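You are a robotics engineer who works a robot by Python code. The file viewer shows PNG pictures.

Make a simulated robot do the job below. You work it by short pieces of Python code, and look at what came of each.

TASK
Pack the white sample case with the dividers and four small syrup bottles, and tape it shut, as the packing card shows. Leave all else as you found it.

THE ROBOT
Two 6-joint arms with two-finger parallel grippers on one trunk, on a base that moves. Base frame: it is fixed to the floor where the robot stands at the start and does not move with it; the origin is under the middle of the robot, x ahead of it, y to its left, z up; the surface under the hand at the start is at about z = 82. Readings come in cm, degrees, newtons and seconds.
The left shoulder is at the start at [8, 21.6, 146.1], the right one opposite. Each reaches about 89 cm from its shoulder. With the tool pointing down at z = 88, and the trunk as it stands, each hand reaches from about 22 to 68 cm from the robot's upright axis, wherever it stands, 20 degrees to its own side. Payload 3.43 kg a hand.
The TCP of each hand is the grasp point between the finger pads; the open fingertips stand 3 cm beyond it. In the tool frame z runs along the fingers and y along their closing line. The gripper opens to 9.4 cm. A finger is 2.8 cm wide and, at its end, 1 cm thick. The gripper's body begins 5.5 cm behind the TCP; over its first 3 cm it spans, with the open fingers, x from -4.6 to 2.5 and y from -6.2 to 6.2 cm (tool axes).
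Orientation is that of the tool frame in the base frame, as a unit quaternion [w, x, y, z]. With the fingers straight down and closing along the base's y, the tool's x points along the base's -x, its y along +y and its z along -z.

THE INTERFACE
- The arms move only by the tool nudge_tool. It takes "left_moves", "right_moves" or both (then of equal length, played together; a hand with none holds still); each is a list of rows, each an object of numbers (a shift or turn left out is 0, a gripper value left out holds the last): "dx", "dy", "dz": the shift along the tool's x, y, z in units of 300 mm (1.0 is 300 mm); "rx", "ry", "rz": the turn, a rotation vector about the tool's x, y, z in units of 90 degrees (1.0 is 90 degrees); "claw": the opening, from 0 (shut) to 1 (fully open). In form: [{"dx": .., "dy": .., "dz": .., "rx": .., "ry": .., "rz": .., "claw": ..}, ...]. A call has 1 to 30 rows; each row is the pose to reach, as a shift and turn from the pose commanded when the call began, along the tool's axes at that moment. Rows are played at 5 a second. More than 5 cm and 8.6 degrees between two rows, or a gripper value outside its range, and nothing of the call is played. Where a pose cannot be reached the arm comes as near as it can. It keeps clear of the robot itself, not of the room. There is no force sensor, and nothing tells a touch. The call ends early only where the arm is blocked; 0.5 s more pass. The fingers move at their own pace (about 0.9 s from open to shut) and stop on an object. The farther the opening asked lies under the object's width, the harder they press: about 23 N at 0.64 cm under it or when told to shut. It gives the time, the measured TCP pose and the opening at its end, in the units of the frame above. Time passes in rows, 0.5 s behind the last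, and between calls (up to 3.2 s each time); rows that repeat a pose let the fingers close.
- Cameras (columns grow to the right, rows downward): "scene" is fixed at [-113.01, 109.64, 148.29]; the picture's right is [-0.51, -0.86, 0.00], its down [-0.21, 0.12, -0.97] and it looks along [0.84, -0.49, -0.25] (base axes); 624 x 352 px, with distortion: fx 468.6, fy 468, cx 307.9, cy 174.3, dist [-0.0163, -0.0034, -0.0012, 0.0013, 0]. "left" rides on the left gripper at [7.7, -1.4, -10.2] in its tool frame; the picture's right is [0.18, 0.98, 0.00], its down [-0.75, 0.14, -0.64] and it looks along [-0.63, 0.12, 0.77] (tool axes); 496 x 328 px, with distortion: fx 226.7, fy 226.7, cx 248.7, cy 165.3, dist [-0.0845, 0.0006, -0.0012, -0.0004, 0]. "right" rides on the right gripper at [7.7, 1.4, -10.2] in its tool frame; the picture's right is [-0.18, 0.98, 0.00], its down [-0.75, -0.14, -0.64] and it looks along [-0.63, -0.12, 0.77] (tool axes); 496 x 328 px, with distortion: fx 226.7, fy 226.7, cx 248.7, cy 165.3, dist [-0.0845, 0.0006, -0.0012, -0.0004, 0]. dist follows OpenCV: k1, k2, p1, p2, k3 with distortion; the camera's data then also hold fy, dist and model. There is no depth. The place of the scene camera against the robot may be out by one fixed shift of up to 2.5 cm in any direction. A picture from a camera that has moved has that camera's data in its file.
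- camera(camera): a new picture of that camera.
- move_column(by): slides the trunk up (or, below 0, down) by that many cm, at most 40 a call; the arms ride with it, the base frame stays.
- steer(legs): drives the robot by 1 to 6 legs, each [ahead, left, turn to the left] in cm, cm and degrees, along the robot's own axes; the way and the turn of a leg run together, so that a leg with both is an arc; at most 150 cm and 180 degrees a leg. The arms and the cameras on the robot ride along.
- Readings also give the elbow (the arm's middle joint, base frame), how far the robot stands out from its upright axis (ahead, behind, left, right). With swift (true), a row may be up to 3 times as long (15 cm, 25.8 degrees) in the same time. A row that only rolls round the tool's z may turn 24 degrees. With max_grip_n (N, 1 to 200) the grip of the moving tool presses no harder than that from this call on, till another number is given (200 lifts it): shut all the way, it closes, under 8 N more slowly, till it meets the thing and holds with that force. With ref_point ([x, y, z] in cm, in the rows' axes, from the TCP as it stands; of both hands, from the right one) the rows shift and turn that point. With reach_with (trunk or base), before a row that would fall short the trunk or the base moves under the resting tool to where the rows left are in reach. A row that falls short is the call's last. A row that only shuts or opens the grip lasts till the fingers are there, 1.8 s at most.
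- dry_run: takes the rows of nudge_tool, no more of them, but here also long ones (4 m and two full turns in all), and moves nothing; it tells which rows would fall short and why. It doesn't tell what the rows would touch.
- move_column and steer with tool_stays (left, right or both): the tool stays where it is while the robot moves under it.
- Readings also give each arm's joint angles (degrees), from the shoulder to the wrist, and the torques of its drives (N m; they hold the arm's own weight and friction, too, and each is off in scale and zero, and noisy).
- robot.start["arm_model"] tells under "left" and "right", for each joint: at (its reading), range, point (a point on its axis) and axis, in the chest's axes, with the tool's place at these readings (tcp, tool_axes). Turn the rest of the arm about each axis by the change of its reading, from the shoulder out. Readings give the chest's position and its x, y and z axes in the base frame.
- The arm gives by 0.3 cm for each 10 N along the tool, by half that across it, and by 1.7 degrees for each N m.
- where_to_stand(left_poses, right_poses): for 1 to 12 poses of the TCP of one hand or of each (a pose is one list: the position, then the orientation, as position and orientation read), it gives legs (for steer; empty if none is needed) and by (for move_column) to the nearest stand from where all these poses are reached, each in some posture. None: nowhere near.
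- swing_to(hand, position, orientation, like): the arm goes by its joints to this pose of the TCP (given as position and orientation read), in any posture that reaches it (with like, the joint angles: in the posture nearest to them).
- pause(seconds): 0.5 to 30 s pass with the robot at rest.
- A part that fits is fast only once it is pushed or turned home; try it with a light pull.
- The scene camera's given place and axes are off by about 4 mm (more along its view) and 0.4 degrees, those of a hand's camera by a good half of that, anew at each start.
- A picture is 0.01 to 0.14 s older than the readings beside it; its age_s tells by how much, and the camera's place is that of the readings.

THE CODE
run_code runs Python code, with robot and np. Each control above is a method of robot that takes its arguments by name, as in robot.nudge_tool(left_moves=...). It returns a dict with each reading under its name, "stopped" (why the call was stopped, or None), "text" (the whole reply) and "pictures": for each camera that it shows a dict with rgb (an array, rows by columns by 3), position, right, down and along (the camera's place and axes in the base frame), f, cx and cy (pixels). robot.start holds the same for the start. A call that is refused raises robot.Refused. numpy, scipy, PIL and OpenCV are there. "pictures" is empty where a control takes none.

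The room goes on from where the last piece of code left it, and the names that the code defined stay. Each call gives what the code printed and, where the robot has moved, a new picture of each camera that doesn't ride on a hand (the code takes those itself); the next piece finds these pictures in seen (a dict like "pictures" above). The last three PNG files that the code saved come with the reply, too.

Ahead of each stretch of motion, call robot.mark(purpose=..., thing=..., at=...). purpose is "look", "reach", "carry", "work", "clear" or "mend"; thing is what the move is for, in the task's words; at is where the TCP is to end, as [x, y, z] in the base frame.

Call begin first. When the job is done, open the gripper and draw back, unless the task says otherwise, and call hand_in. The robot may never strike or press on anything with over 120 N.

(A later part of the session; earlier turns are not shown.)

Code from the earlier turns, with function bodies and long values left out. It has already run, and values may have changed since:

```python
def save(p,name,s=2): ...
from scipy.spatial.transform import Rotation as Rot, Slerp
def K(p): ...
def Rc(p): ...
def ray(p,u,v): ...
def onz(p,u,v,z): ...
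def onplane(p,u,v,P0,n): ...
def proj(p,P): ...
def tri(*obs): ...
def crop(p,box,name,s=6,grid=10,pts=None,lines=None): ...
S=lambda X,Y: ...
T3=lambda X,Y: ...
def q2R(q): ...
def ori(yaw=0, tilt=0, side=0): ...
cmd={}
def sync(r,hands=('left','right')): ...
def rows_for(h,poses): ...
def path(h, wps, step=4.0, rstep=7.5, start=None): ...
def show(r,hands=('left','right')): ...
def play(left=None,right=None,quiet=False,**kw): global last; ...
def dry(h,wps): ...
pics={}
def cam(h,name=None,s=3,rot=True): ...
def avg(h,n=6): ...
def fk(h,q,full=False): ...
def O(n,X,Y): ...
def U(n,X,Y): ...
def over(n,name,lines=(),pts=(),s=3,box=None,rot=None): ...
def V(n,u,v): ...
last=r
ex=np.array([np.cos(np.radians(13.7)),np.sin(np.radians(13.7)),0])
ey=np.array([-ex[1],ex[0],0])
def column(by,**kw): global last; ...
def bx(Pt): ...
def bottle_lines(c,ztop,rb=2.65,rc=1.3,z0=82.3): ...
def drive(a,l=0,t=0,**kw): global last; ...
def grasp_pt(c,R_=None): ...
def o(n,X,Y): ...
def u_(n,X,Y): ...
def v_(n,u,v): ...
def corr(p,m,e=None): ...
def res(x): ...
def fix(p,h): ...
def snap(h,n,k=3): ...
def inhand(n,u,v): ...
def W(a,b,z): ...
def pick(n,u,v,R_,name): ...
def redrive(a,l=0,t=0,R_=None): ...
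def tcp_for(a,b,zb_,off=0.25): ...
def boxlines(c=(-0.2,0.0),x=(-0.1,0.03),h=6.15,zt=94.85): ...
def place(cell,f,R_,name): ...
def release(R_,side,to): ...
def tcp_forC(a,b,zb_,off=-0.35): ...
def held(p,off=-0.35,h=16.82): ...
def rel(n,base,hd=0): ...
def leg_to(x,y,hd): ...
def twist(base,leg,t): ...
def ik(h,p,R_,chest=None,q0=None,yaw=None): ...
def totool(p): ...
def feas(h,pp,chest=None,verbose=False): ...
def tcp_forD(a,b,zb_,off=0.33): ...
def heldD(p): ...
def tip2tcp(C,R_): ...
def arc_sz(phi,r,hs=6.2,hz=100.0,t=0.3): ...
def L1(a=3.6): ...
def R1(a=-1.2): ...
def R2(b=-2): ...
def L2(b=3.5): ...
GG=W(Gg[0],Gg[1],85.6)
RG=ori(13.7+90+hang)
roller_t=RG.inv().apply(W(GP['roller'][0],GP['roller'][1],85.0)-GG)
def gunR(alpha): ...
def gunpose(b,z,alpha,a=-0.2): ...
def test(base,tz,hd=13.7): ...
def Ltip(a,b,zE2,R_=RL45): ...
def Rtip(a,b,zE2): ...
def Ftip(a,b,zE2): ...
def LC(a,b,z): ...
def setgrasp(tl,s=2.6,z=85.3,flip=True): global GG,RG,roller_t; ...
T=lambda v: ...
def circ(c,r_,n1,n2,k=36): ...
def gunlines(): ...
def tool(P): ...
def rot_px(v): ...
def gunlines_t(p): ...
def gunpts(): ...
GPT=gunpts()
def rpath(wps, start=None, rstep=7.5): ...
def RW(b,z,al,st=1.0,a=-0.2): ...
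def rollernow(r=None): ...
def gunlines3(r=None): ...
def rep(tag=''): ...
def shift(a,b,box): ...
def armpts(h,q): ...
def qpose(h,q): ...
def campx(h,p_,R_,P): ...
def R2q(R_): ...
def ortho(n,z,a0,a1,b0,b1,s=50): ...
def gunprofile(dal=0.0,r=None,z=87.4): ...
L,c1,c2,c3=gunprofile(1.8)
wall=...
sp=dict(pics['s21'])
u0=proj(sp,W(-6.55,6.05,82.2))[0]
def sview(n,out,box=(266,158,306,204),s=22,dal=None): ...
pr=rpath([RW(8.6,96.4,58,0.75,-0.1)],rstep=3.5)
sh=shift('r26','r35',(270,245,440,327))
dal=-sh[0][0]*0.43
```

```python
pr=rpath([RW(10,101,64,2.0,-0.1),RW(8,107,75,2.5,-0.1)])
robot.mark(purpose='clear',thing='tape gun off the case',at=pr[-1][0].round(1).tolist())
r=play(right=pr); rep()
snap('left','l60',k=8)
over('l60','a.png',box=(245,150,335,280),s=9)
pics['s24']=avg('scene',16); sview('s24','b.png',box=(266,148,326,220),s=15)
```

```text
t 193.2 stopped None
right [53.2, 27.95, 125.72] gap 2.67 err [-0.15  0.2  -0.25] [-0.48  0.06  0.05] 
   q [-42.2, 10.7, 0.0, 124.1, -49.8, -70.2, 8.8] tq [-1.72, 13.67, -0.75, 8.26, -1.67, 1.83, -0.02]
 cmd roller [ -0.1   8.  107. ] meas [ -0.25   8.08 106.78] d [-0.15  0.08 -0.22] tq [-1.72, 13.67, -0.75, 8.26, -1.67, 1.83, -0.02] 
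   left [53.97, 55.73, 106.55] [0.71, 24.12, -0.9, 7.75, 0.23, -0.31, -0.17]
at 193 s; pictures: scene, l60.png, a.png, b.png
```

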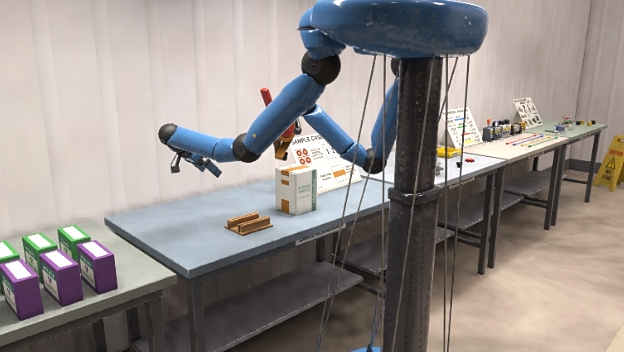

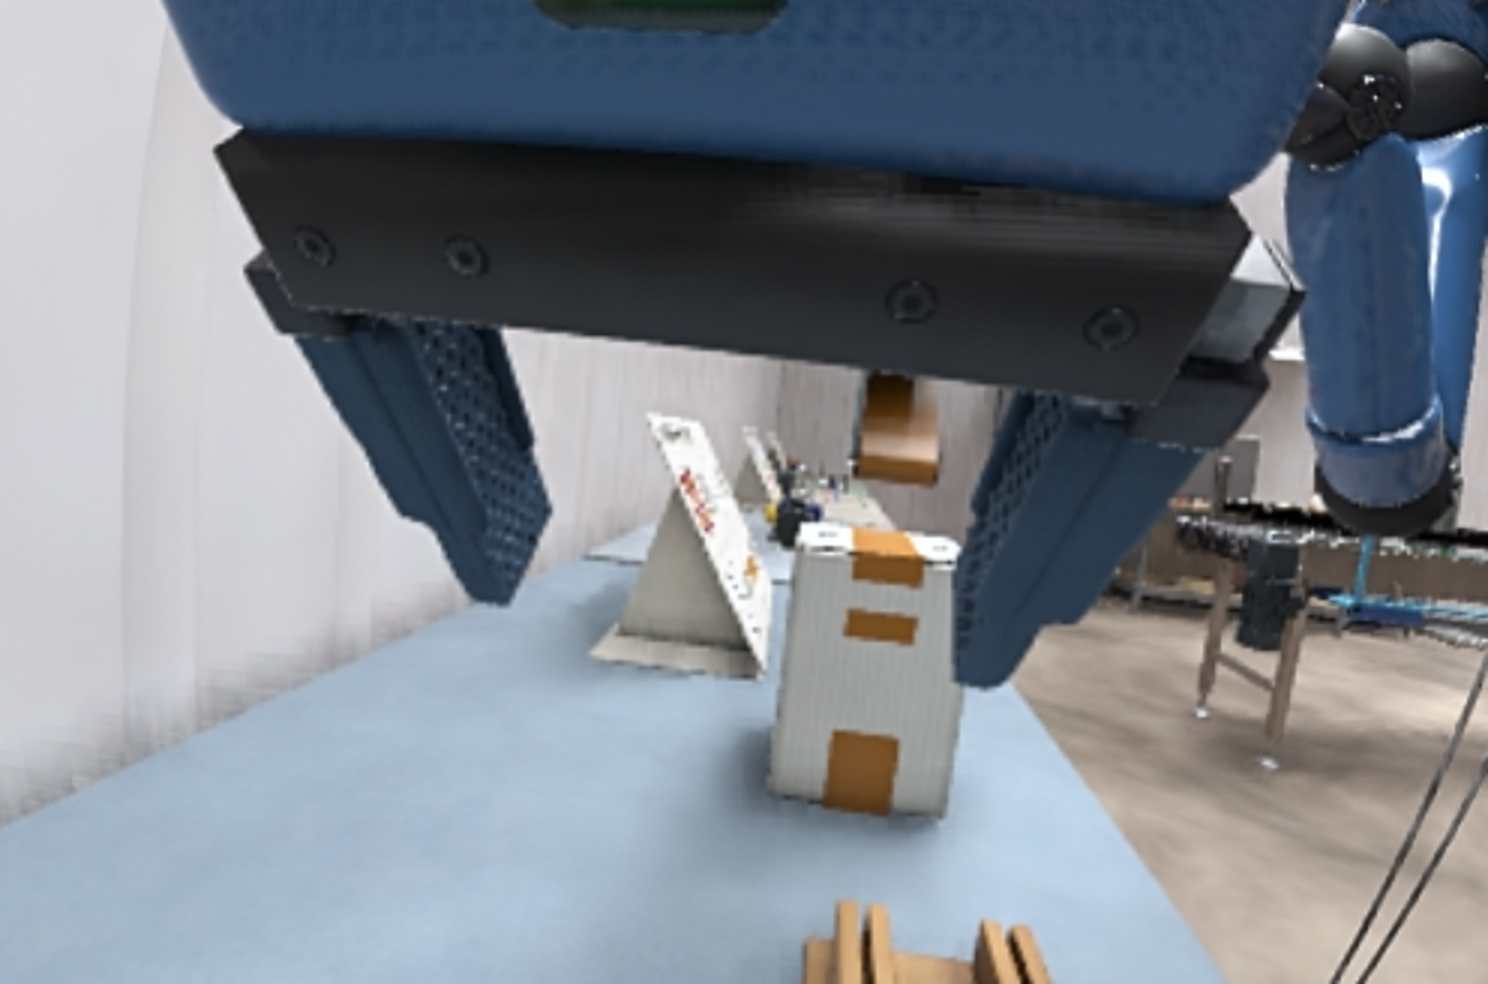

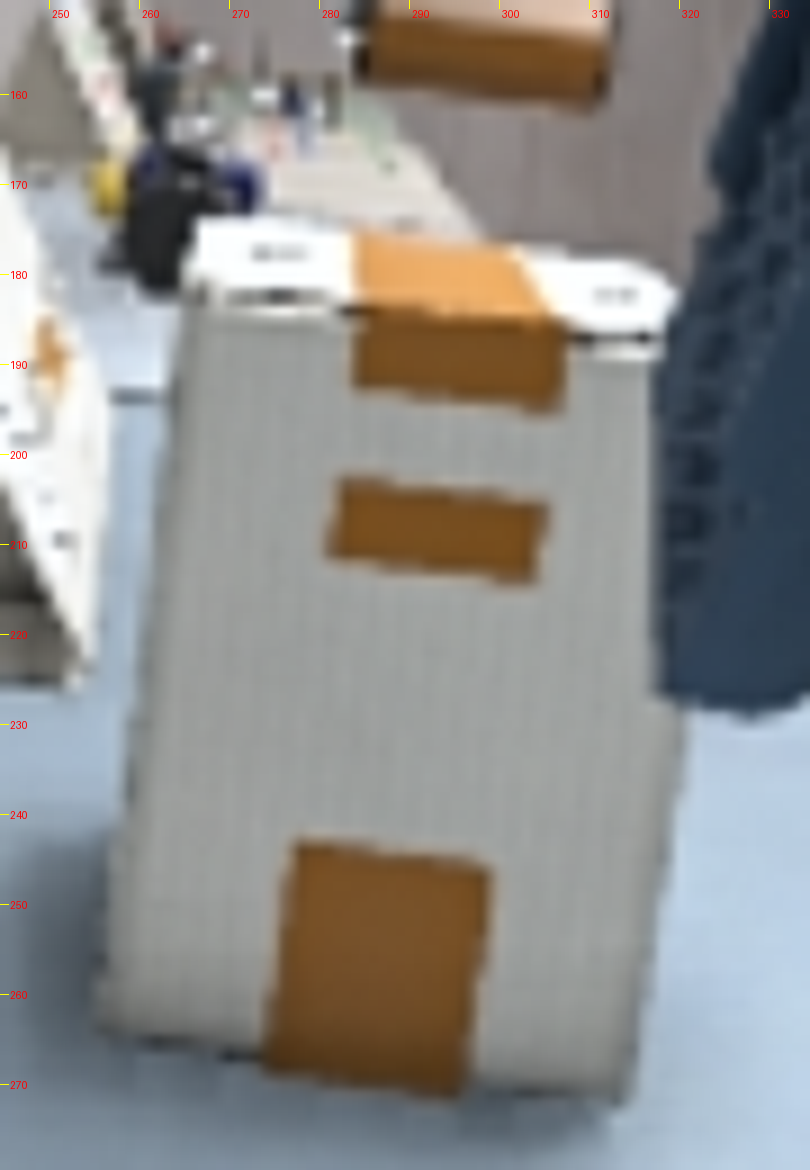

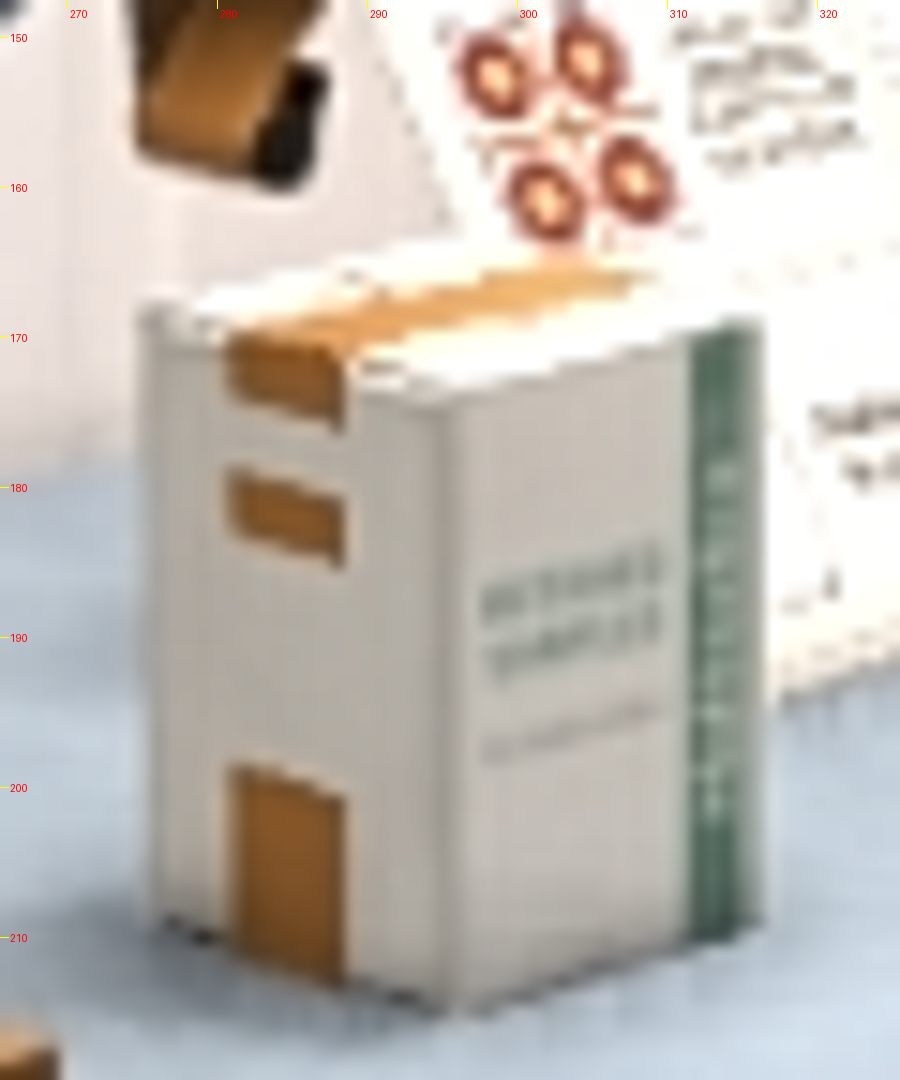

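```python
def campx2(h,p_,R_,P):
    ref=pics['l51' if h=='left' else 'r29']; d=dict(ref)
    M=R_*ref['Rt'].inv()
    d['position']=p_+M.apply(ref['position']-ref['tcp'])
    for k in ('right','down','along'): d[k]=M.apply(ref[k])
    c=(np.array(P)-d['position'])@Rc(d).T
    u=proj(d,np.array(P)); return np.c_[495-u[:,0],327-u[:,1]],bx(d['position']),c
WP=[W(a,-6.6,z) for a in (-2.6,2.2) for z in (91,101)]
def boxdist(G):
    d=np.maximum(np.abs(G-np.array([-0.2,-0.3,91.4]))-np.array([6.4,6.4,9.3]),0); return np.linalg.norm(d,axis=1).min()
res=[]
R_start=gunR(110); p_start=gunpose(-10.4,93.6,110)[0]
for al in (90,100,110,120):
  for yaw in (0,10,20,30,40):
    for pit in (0,10,20,30,40):
      R_=Rot.from_euler('z',yaw,degrees=True)*Rot.from_rotvec(ey*np.radians(pit))*gunR(al)
      for ca in (-24,-20,-16):
        for cb in (-18,-22,-26):
          for cz in (98,102,106,110):
            p_=W(ca,cb,cz)-R_.apply([7.7,1.4,-10.2])
            u,cp,c=campx2('right',p_,R_,WP)
            if c[:,2].min()<8 or u[:,0].max()>215 or u[:,0].min()<15 or u[:,1].max()>322 or u[:,1].min()<165: continue
            if abs(cb+6.6)/abs(ca+0.2)<0.6: continue
            G=np.array([bx(x) for x in p_+R_.apply(GPT)])
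            if G[:,2].min()<87 or boxdist(G)<3: continue
            res.append((np.degrees((R_start.inv()*R_).magnitude())/4+np.linalg.norm(p_-p_start),al,yaw,pit,ca,cb,cz,u.round().tolist(),p_,R_))
res.sort(key=lambda x:x[0])
for x in res[:8]:
    q,e=ik('right',x[8],x[9],q0=last['right_joint angles']); print(round(x[0],1),x[1:8],np.round(q),round(e,2),bx(x[8]+x[9].apply(roller_t)).round())
```

```text
18.8 (90, 20, 40, -16, -22, 110, [[138.0, 317.0], [123.0, 226.0], [167.0, 286.0], [158.0, 205.0]]) [ 22.   2.   0. 121.  23. -91. -43.] 0.0 [-15. -22.  91.]
19.4 (100, 30, 40, -16, -22, 110, [[178.0, 319.0], [154.0, 232.0], [202.0, 286.0], [185.0, 209.0]]) [ 24.   4.   0. 118.  30. -97. -43.] 0.0 [-17. -20.  91.]
20.2 (110, 20, 40, -20, -22, 110, [[167.0, 319.0], [129.0, 242.0], [181.0, 286.0], [151.0, 218.0]]) [ 30.  -1.   0. 123.  30. -96. -29.] 0.0 [-21. -17.  92.]
20.4 (100, 30, 40, -16, -26, 110, [[149.0, 310.0], [123.0, 228.0], [175.0, 280.0], [157.0, 207.0]]) [ 30.   6.   0. 115.  33. -99. -47.] 0.0 [-17. -24.  91.]
20.4 (90, 20, 40, -16, -26, 110, [[109.0, 306.0], [90.0, 219.0], [140.0, 277.0], [129.0, 201.0]]) [ 28.   4.   0. 118.  26. -93. -48.] 0.0 [-15. -26.  91.]
20.5 (100, 20, 40, -20, -22, 110, [[164.0, 305.0], [140.0, 224.0], [182.0, 275.0], [165.0, 204.0]]) [ 27.  -2.   0. 125.  27. -95. -37.] 0.0 [-20. -20.  91.]
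20.6 (90, 10, 40, -20, -22, 110, [[125.0, 302.0], [109.0, 216.0], [148.0, 273.0], [138.0, 198.0]]) [ 25.  -4.   0. 127.  19. -90. -37.] 0.0 [-19. -22.  91.]
20.8 (90, 30, 40, -16, -22, 110, [[174.0, 307.0], [165.0, 218.0], [203.0, 279.0], [198.0, 201.0]]) [ 22.   2.   0. 121.  28. -95. -51.] 0.0 [-15. -22.  91.]
at 193 s; pictures: none, as the robot has not moved
```

```python
R_look=Rot.from_euler('z',22,degrees=True)*Rot.from_rotvec(ey*np.radians(36))*gunR(95)
p_look=W(-16.5,-22,108.5)-R_look.apply([7.7,1.4,-10.2]); c_look=p_look+R_look.apply(roller_t)
print(campx2('right',p_look,R_look,WP)[0].round(),bx(c_look))
Rm=Slerp([0,1],Rot.concatenate([cmd['right'][1],R_look]))(0.6)
pr=rpath([(W(-8,-11,104),Rm,4.0),(c_look,R_look,4.0)])
feas('right',pr)
for p_,R_,c in pr:
    G=np.array([bx(x) for x in p_+R_.apply(GPT)]); print(bx(p_).round(1),'min z %.1f box %.1f'%(G[:,2].min(),boxdist(G)),'cam',round(boxdist(bx(p_+R_.apply([7.7,1.4,-10.2]))[None]),1))
d=robot.dry_run(right_moves=rows_for('right',pr))['text']; print(d)
ok=min(boxdist(np.array([bx(x) for x in p_+R_.apply(GPT)])) for p_,R_,c in pr)>2.5
if d.startswith('every') and ok:
    robot.mark(purpose='look',thing='tape on the right end of the case',at=pr[-1][0].round(1).tolist())
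    r=play(right=pr)
    snap('right','r36',k=8); over('r36','a.png',box=(60,150,240,327),s=7)
```

```text
[[147. 329.]
 [126. 232.]
 [175. 296.]
 [161. 212.]] [-15.21 -20.32  89.95]
right 11 rows; max err 0.0 at 0 max dq [ 8.38  2.68  0.    5.5  10.02  4.51  5.62] 
  min [-36.3    0.02   0.   119.72 -40.26 -90.47 -42.96] 
  max [ 24.64   8.36   0.   139.78  28.51 -72.08   3.2 ]
[ -1.    9.1 125.6] min z 105.1 box 4.4 cam 21.2
[ -1.2   5.5 125.1] min z 104.5 box 3.8 cam 21.5
[ -1.3   2.  124.5] min z 103.8 box 3.1 cam 21.9
[ -1.4  -1.5 123.9] min z 103.1 box 2.4 cam 22.1
[ -1.5  -4.9 123.1] min z 102.5 box 1.9 cam 22.2
[ -1.7  -8.3 122.3] min z 101.8 box 3.3 cam 22.6
[ -2.2 -10.4 119.2] min z 98.9 box 4.5 cam 21.1
[ -2.7 -12.4 116. ] min z 96.0 box 6.6 cam 20.0
[ -3.3 -14.3 112.8] min z 93.1 box 7.4 cam 19.4
[ -3.8 -16.3 109.5] min z 90.2 box 8.6 cam 19.3
[ -4.4 -18.2 106.1] min z 87.3 box 10.4 cam 19.8
every row is in reach
at 193 s; pictures: scene
```

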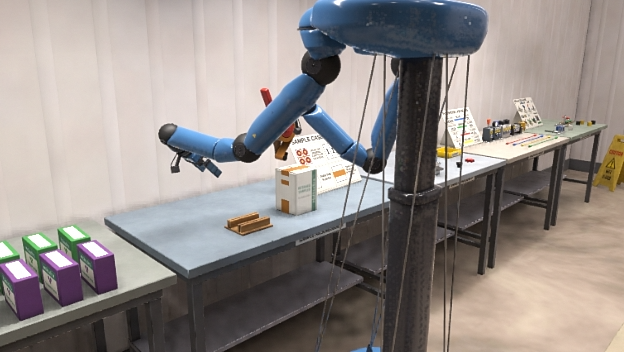

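```python
p_look=W(-17,-22,109.5)-R_look.apply([7.7,1.4,-10.2]); 
R_look=Rot.from_euler('z',22,degrees=True)*Rot.from_rotvec(ey*np.radians(39))*gunR(95)
p_look=W(-17,-22,109)-R_look.apply([7.7,1.4,-10.2]); c_look=p_look+R_look.apply(roller_t)
print(campx2('right',p_look,R_look,WP)[0].round(),bx(c_look))
Rm=Slerp([0,1],Rot.concatenate([cmd['right'][1],R_look]))(0.6)
pr=rpath([(W(-9,-12,106),Rm,4.0),(c_look,R_look,4.0)])
feas('right',pr)
d=robot.dry_run(right_moves=rows_for('right',pr))['text']; print(d)
cl=min(boxdist(np.array([bx(x) for x in p_+R_.apply(GPT)])) for p_,R_,c in pr); print(cl)
if d.startswith('every') and cl>2.8:
    robot.mark(purpose='look',thing='tape on the right end of the case',at=pr[-1][0].round(1).tolist())
    r=play(right=pr)
    snap('right','r36',k=8); over('r36','a.png',box=(60,150,240,327),s=7)
```

```text
[[152. 313.]
 [132. 222.]
 [178. 282.]
 [164. 202.]] [-16.61 -20.68  90.38]
right 11 rows; max err 0.0 at 0 max dq [ 8.65  3.41  0.    6.01 10.1   5.45  6.34] 
  min [-36.18   0.39   0.   120.36 -39.92 -97.29 -42.14] 
  max [ 24.15  10.42   0.   141.34  26.37 -72.99   2.46]
every row is in reach
3.650018007061995
t 196.6 stopped None
right [56.3, -3.2, 105.89] gap 2.67 err [-0.33  0.11 -0.09] [-0.12 -0.19  0.04] 
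   q [23.8, -0.3, 0.0, 121.3, 26.0, -90.7, -41.8] tq [-1.52, 10.95, -0.71, 9.36, 0.22, 0.97, 0.12]
at 197 s; pictures: scene, r36.png, a.png
```

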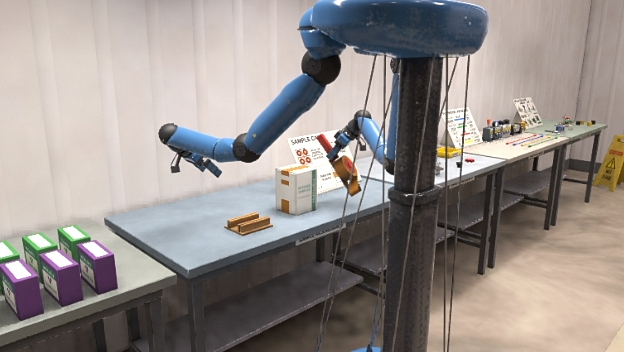

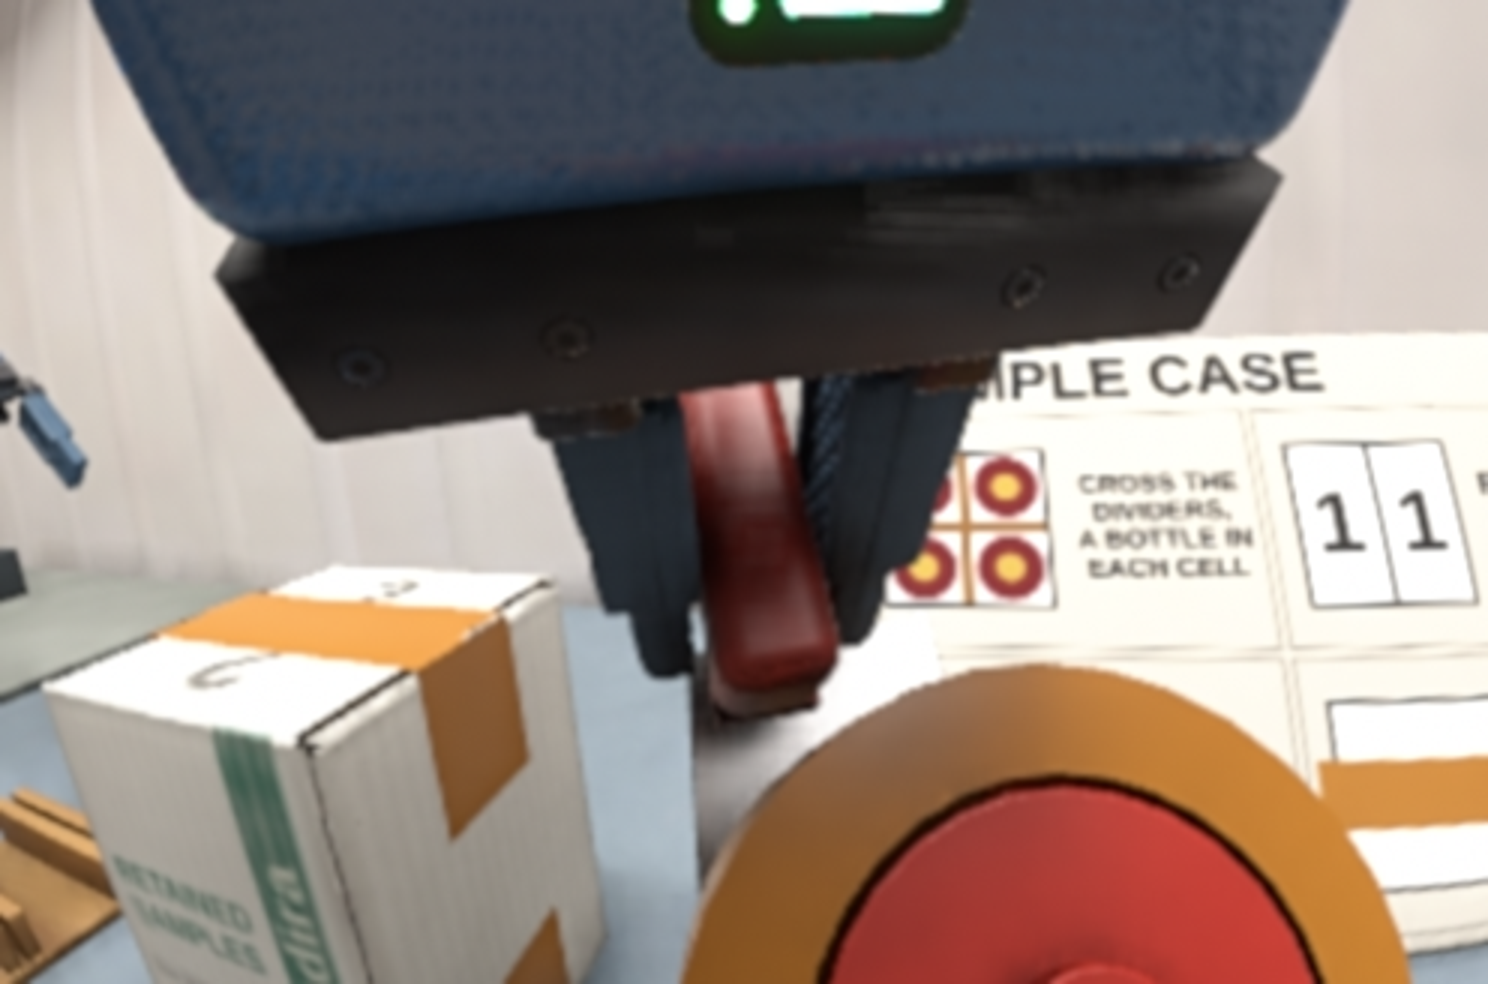

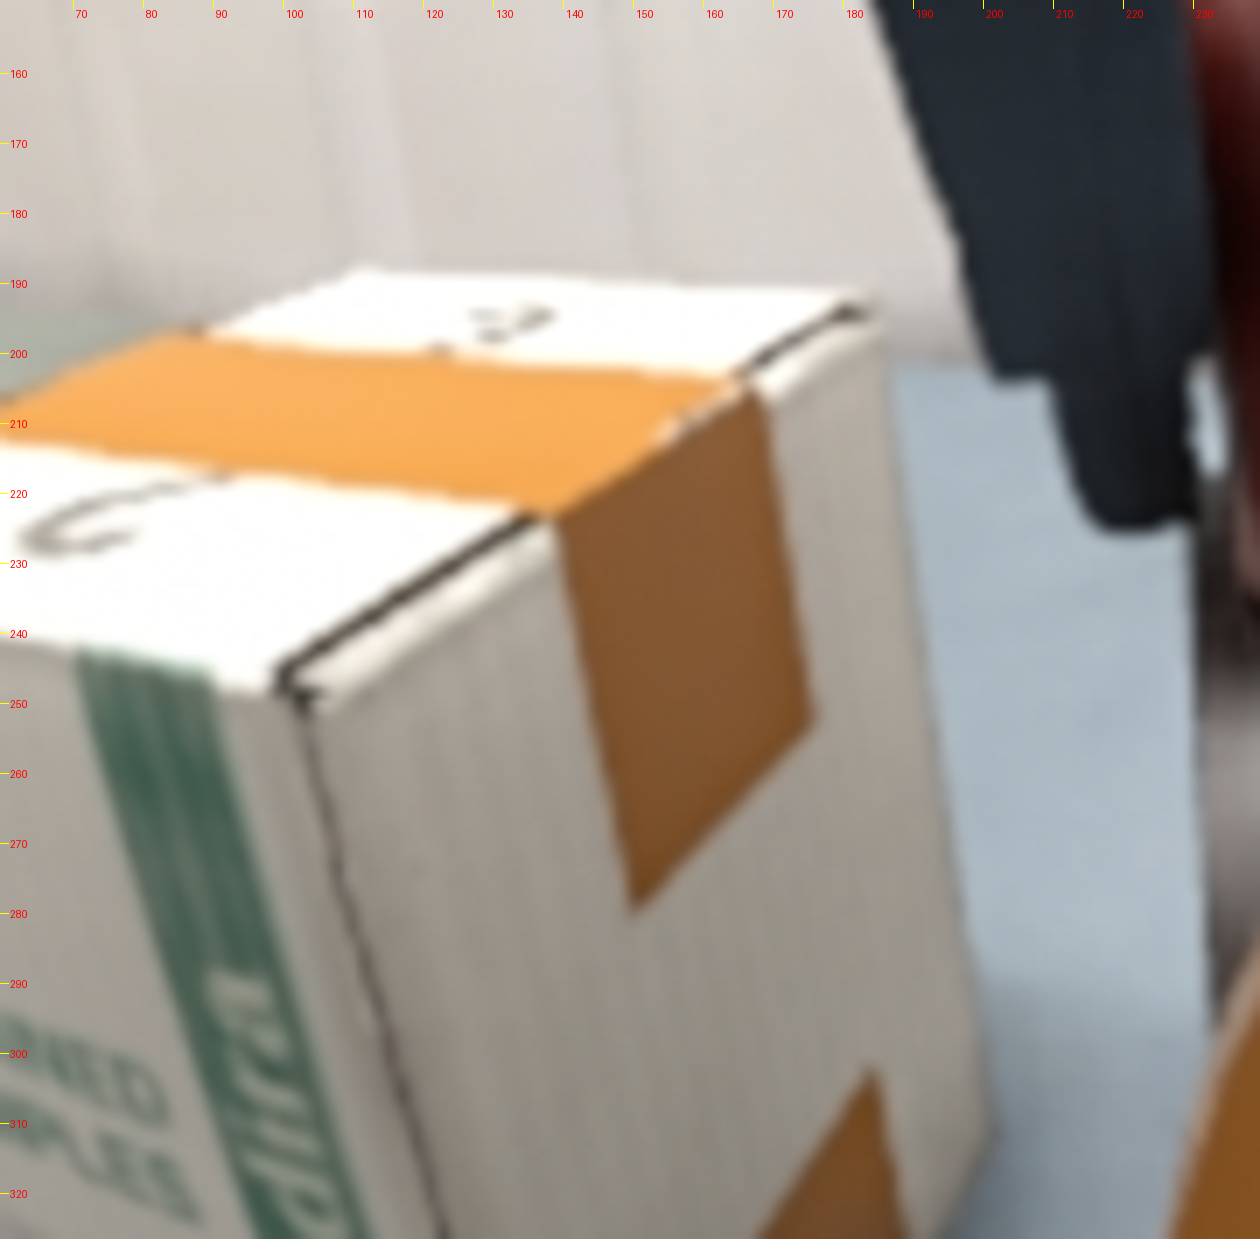

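```python
for nm,(u,v),z in (('near-right top',(99,248),100.7),('far-right top',(182,192),100.7),('far-left top',(111,188),100.7),('far-right bottom',(202,312),82.2),('tape near top',(134,222),100.7),('tape far top',(163,203),100.7),('tape far left',(86,197),100.7)):
    print(nm,bx(onz(*V('r36',u,v),z)).round(2))
for nm,(u,v) in (('leg near end',(149,280)),('leg far end',(175.5,252)),('bottom tape top',(184,301.5))):
    print(nm,bx(onplane(*V('r36',u,v),W(0,-6.7,90),ey)).round(2))
for nm,(u,v) in (('p1 far',(284,192.3)),('p1 near',(306.5,195.2)),('p2 far top',(282.3,202.5)),('p2 near top',(305.3,205.3)),('p2 far bot',(281,211.3)),('p2 near bot',(304,214.2)),('bottom far',(277,243)),('bottom near',(299,245.8)),('far bottom corner',(256,264)),('near bottom corner',(314.5,272))):
    print(nm,bx(onplane(*V('l60',u,v),W(0,5.95,90),ey)).round(2))
print(shift('l53','l60',(268,236,306,276)),shift('l53','l60',(195,150,252,228)),shift('s16','s24',(296,176,320,215)),shift('s16','s24',(272,196,294,218)))
```

```text
near-right top [ -7.04  -6.94 100.7 ]
far-right top [  5.33  -6.28 100.7 ]
far-left top [  5.59   5.55 100.7 ]
far-right bottom [ 5.87 -6.34 82.2 ]
tape near top [ -2.84  -6.39 100.7 ]
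tape far top [  1.71  -6.17 100.7 ]
tape far left [  1.81   5.82 100.7 ]
leg near end [-2.78 -6.7  94.66]
leg far end [ 1.84 -6.7  94.78]
bottom tape top [ 1.83 -6.7  87.91]
p1 far [ 1.84  5.95 98.54]
p1 near [-2.77  5.95 98.52]
p2 far top [ 1.93  5.95 96.37]
p2 near top [-2.8   5.95 96.39]
p2 far bot [ 1.97  5.95 94.48]
p2 near bot [-2.78  5.95 94.5 ]
bottom far [ 1.97  5.95 87.51]
bottom near [-2.66  5.95 87.57]
far bottom corner [ 5.86  5.95 82.05]
near bottom corner [-6.7   5.95 82.2 ]
(array([ 0.57, -0.26], dtype=float32), 0.996) (array([ 0.08, -0.07], dtype=float32), 0.996) (array([ 0.21, -0.05], dtype=float32), 0.99) (array([ 0.23, -0.11], dtype=float32), 0.992)
at 197 s; pictures: none, as the robot has not moved
```

```python
print('roll in hand',shift('r26','r36',(300,255,440,327)),shift('r26','r35',(300,255,440,327)))
pa=rpath([RW(-10.2,94.3,110,3.5,-0.25),RW(-8.2,94.2,110,1.0,-0.25),RW(-7.0,94.2,110,0.4,-0.25)])
feas('right',pa)
cl=[round(boxdist(np.array([bx(x) for x in p_+R_.apply(GPT)])),1) for p_,R_,c in pa]; print(cl, min(np.array([bx(x) for x in p_+R_.apply(GPT)])[:,2].min() for p_,R_,c in pa))
d=robot.dry_run(right_moves=rows_for('right',pa))['text']; print(d)
if d.startswith('every') and min(cl[:-5])>2.0:
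    robot.mark(purpose='mend',thing='second strip of tape: start on the right end',at=pa[-1][0].round(1).tolist())
    r=play(right=pa); rep()
    pics['s25']=avg('scene',6); print('case shift',shift('s24','s25',(272,196,294,218)))
```

```text
roll in hand (array([0.37, 4.17], dtype=float32), 0.89) (array([0.07, 3.61], dtype=float32), 0.952)
right 13 rows; max err 0.0 at 0 max dq [ 2.71  2.11  0.    1.21  2.74 10.06  3.71] 
  min [ 11.68 -12.44   0.   121.78  24.21 -85.88 -38.55] 
  max [ 24.76  -0.37   0.   123.97  34.31 -35.34 -11.72]
[np.float64(10.1), np.float64(9.5), np.float64(7.8), np.float64(6.3), np.float64(5.0), np.float64(3.7), np.float64(2.3), np.float64(1.7), np.float64(1.0), np.float64(0.3), np.float64(0.0), np.float64(0.0), np.float64(0.0)] 88.41412103656896
every row is in reach
at 197 s; pictures: scene
```

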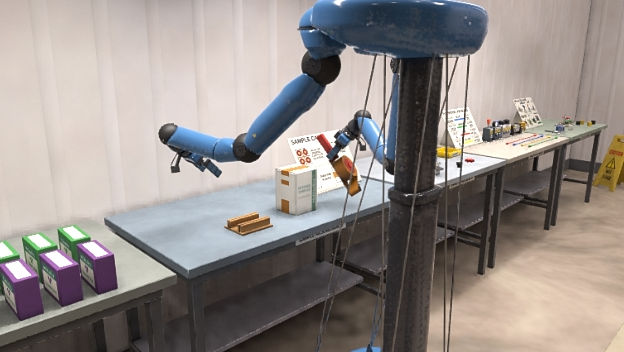

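```python
pa=rpath([RW(-10.2,94.1,110,3.5,-0.2),RW(-8.2,94.0,110,1.05,-0.2),RW(-6.95,94.0,110,0.42,-0.2)])
robot.mark(purpose='mend',thing='second strip of tape: start on the right end',at=pa[-1][0].round(1).tolist())
r=play(right=pa); rep()
pics['s25']=avg('scene',6); print('case shift',shift('s24','s25',(272,196,294,218)))
```

```text
t 199.4 stopped None
right [59.43, 1.6, 112.15] gap 2.65 err [-0.14 -0.21 -0.07] [-1.42 -0.36 -0.12] 
   q [11.3, -12.7, 0.0, 123.2, 23.1, -34.8, -12.3] tq [-2.71, 7.11, -0.79, 10.61, 1.35, 1.5, 0.84]
 cmd roller [-0.2  -6.95 94.  ] meas [-0.36 -7.59 93.76] d [-0.16 -0.64 -0.24] tq [-2.71, 7.11, -0.79, 10.61, 1.35, 1.5, 0.84] 
   left [53.97, 55.64, 106.61] [0.81, 24.09, -0.86, 7.6, 0.23, -0.33, -0.18]
case shift (array([-0.04, -0.29], dtype=float32), 0.987)
at 199 s; pictures: scene
```

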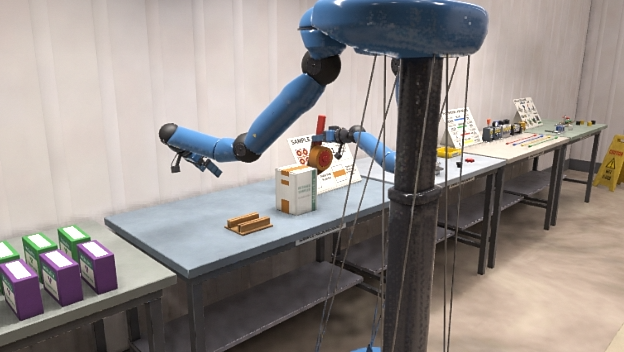

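```python
pr=rpath([RW(-6.95,100.1,106,0.9,-0.2),RW(-6.9,100.8,105,0.7,-0.2),RW(-6.7,101.5,103,0.7,-0.25),RW(-6.2,101.95,101,0.7,-0.3),RW(-5.4,102.02,98,0.8,-0.3),RW(0,102.0,76,0.9,-0.3),RW(4.6,101.85,50,0.66,-0.25)])
feas('right',pr)
d=robot.dry_run(right_moves=rows_for('right',pr))['text']; print(d,len(pr))
if d.startswith('every'):
    robot.mark(purpose='mend',thing='second strip of tape along the seam',at=pr[-1][0].round(1).tolist())
    r=play(right=pr); rep()
    snap('right','r37'); sh=shift('r26','r37',(270,245,440,327)); print('roll in hand',sh)
    snap('left','l61'); over('l61','a.png',box=(240,140,340,280),s=8)
    pics['s26']=avg('scene',8); sview('s26','b.png',box=(260,140,326,220),s=13)
    print('case shift',shift('s24','s26',(272,196,294,218)),shift('l60','l61',(268,236,306,276)))
```

```text
right 28 rows; max err 0.0 at 0 max dq [4.47 1.52 0.   3.84 6.41 1.75 2.28] 
  min [-48.31 -11.99   0.   106.11 -67.24 -64.83 -10.02] 
  max [ 10.9    8.94   0.   135.77  22.03 -36.35   9.24]
every row is in reach 28
t 205.5 stopped None
right [52.0, 31.98, 116.99] gap 2.66 err [-0.21  0.2  -0.08] [-0.36 -0.1   0.25] 
   q [-48.5, 8.7, 0.0, 106.3, -67.3, -64.7, 7.7] tq [-0.49, 13.08, -0.85, 7.69, -1.14, 0.66, 0.35]
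 cmd roller [ -0.25   4.6  101.85] meas [ -0.35   4.75 101.85] d [-0.1   0.15 -0.  ] tq [-0.49, 13.08, -0.85, 7.69, -1.14, 0.66, 0.35] 
   left [53.97, 55.77, 106.49] [0.64, 24.45, -0.9, 7.26, 0.25, -0.31, -0.19]
roll in hand (array([2.18, 3.36], dtype=float32), 0.94)
case shift (array([ 0.04, -0.23], dtype=float32), 0.986) (array([-0.12, -0.11], dtype=float32), 0.996)
at 205 s; pictures: scene, l61.png, a.png, b.png
```

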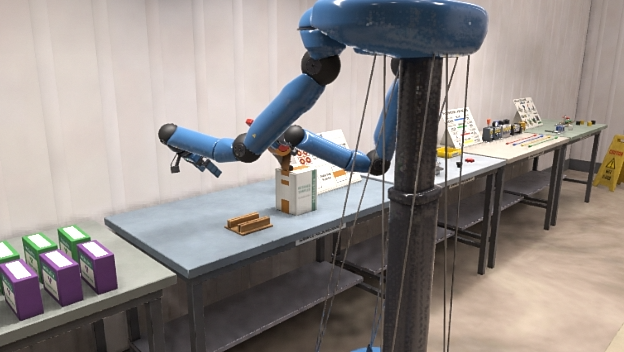

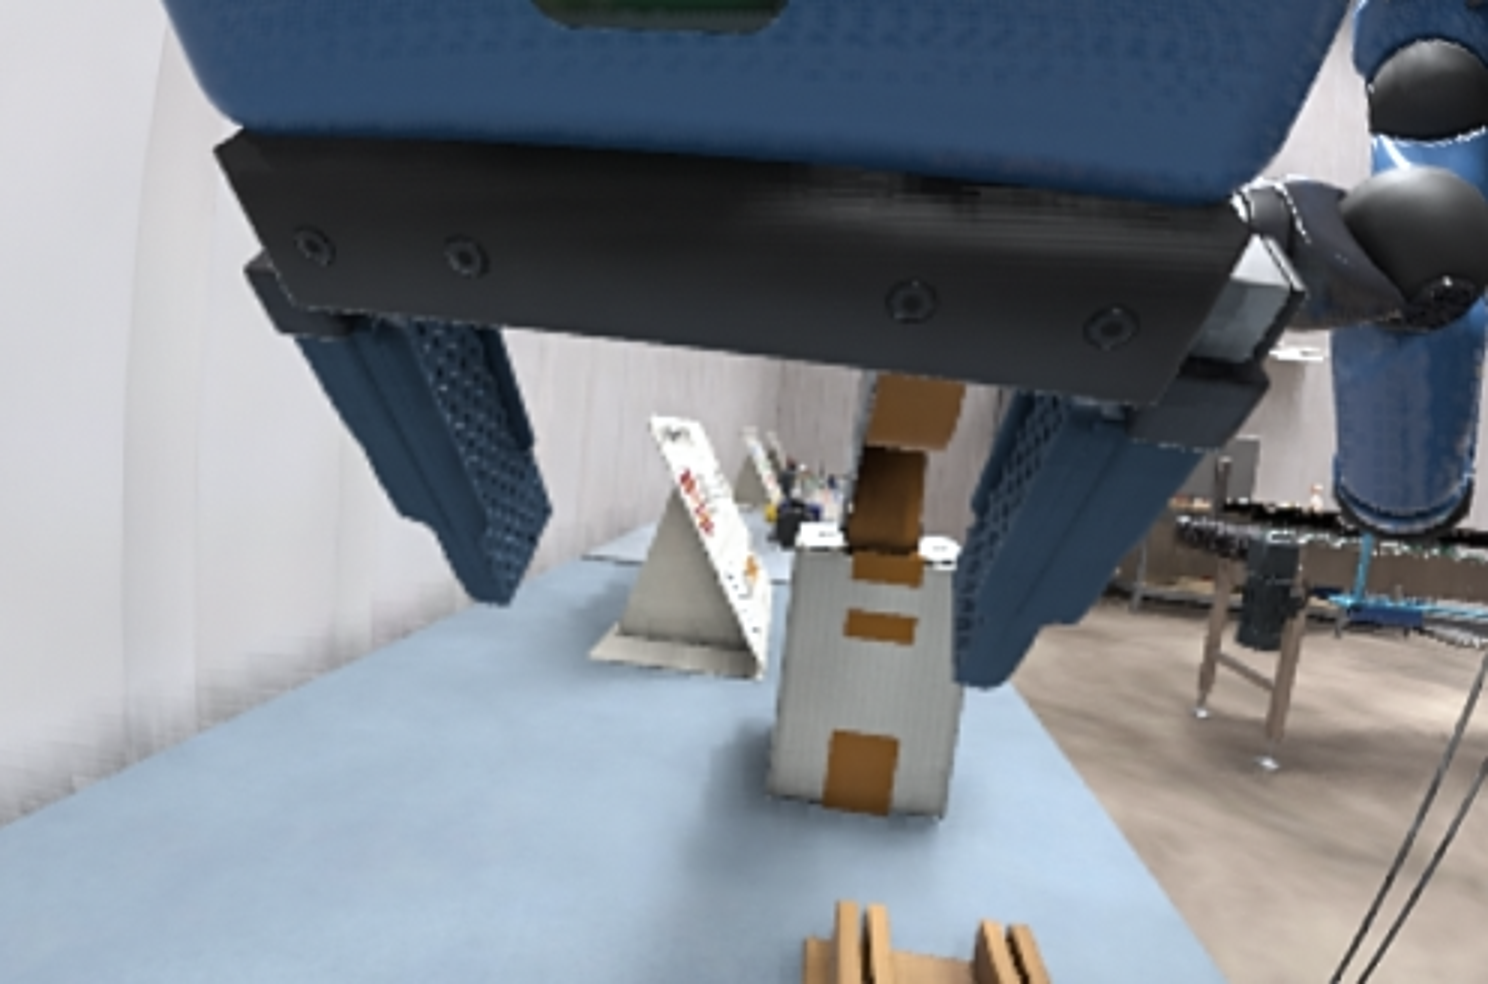

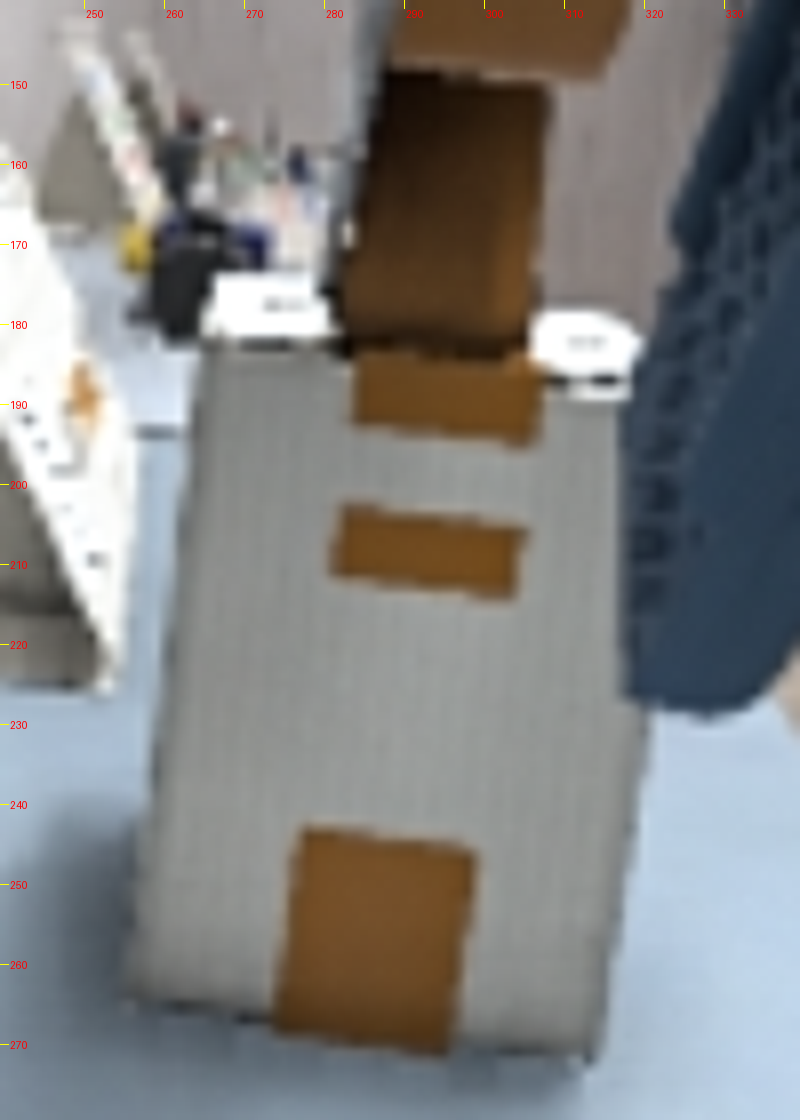

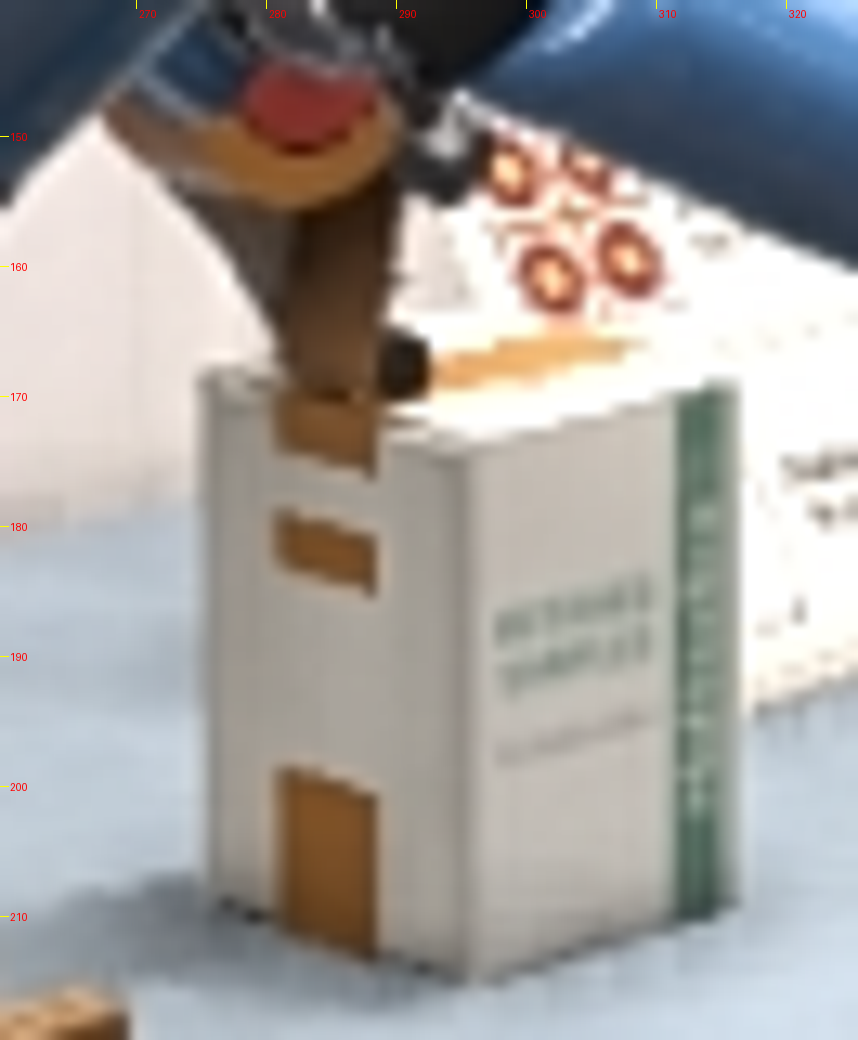

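```python
pr=rpath([RW(5.55,101.65,46,0.5,-0.2),RW(6.15,101.2,43,0.5,-0.2),RW(6.35,100.4,41,0.5,-0.2),RW(6.3,99.6,40,0.5,-0.2),RW(6.3,98.1,40,0.5,-0.2)])
robot.mark(purpose='mend',thing='second strip of tape down the left end',at=pr[-1][0].round(1).tolist())
r=play(right=pr); rep()
snap('right','r38'); sh=shift('r26','r38',(270,245,440,327)); print('roll in hand',sh)
pics['s27']=avg('scene',12); sview('s27','b.png')
print('case shift',shift('s24','s27',(296,185,320,215)))
```

```text
t 208.1 stopped None
right [51.07, 36.23, 111.12] gap 3.11 err [-0.2   0.4   0.15] [-1.47 -0.66 -0.12] 
   q [-52.6, 12.6, 0.0, 89.1, -78.0, -65.1, 13.3] tq [-1.33, 12.05, -0.79, 7.02, 0.02, 0.31, 1.21]
 cmd roller [-0.2  6.3 98.1] meas [-0.27  6.39 98.67] d [-0.07  0.09  0.57] tq [-1.33, 12.05, -0.79, 7.02, 0.02, 0.31, 1.21] 
   left [53.93, 55.73, 106.52] [0.74, 24.19, -0.87, 7.6, 0.23, -0.33, -0.18]
roll in hand (array([27.53, -9.84], dtype=float32), 0.383)
case shift (array([-0.01, -0.01], dtype=float32), 0.998)
at 208 s; pictures: scene, r38.png, b.png
```

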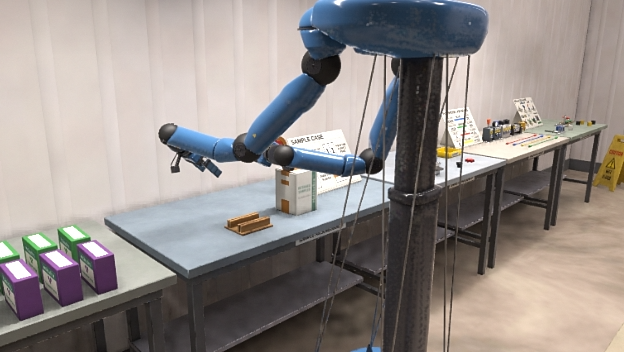

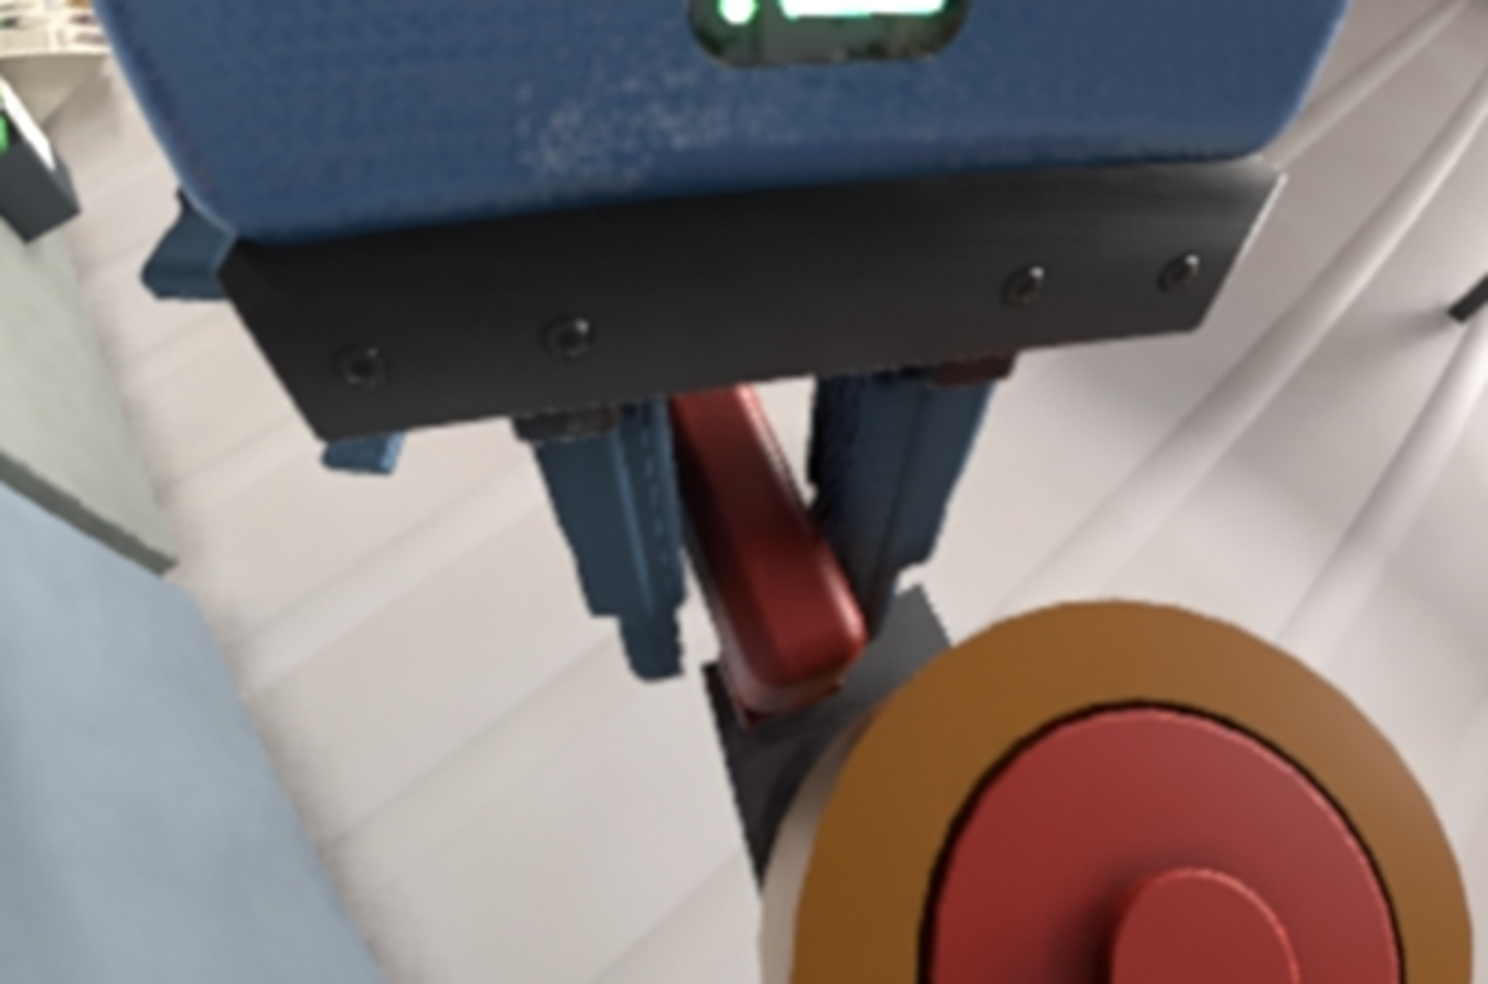

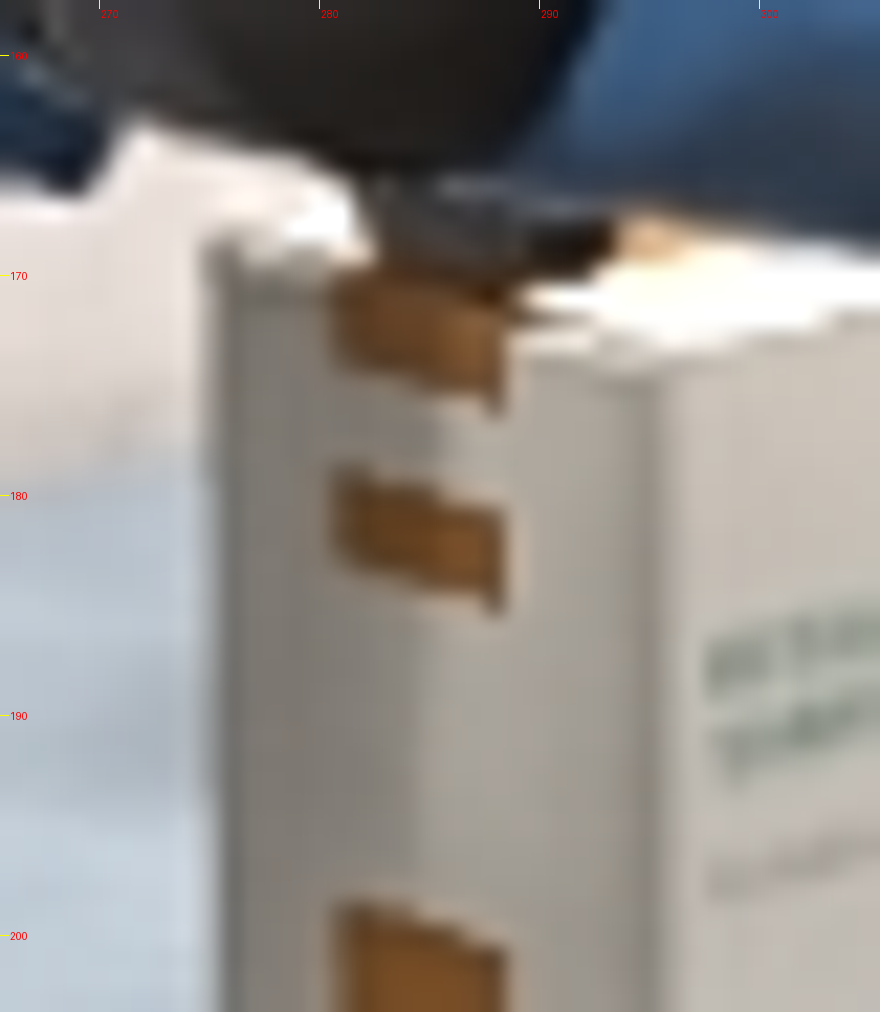

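```python
pr=rpath([RW(6.0,101.0,42,0.75,-0.2),RW(5.6,101.85,45,0.5,-0.2)])
robot.mark(purpose='mend',thing='tape gun: take the load off',at=pr[-1][0].round(1).tolist())
r=play(right=pr); rep()
snap('right','r39'); sh=shift('r26','r39',(270,245,440,327)); print('roll in hand',sh)
over('r39','a.png',lines=gunlines_t(pics['r39']))
pics['s28']=avg('scene',12); sview('s28','b.png',box=(266,150,306,196),dal=0)
print('case shift',shift('s24','s28',(296,185,320,215)))
```

```text
t 209.7 stopped None
right [51.55, 34.08, 115.98] gap 2.66 err [-0.17  0.07  0.03] [ 0.21  0.2  -0.21] 
   q [-50.9, 11.3, 0.0, 100.5, -71.1, -66.3, 7.9] tq [-1.53, 13.83, -0.88, 8.12, -1.55, 0.71, 0.36]
 cmd roller [ -0.2    5.6  101.85] meas [ -0.43   5.77 101.82] d [-0.23  0.17 -0.03] tq [-1.53, 13.83, -0.88, 8.12, -1.55, 0.71, 0.36] 
   left [53.99, 55.72, 106.51] [0.59, 24.07, -0.84, 7.8, 0.21, -0.33, -0.18]
roll in hand (array([4.95, 5.09], dtype=float32), 0.932)
case shift (array([-0.03,  0.03], dtype=float32), 0.999)
at 210 s; pictures: scene, r39.png, a.png, b.png
```

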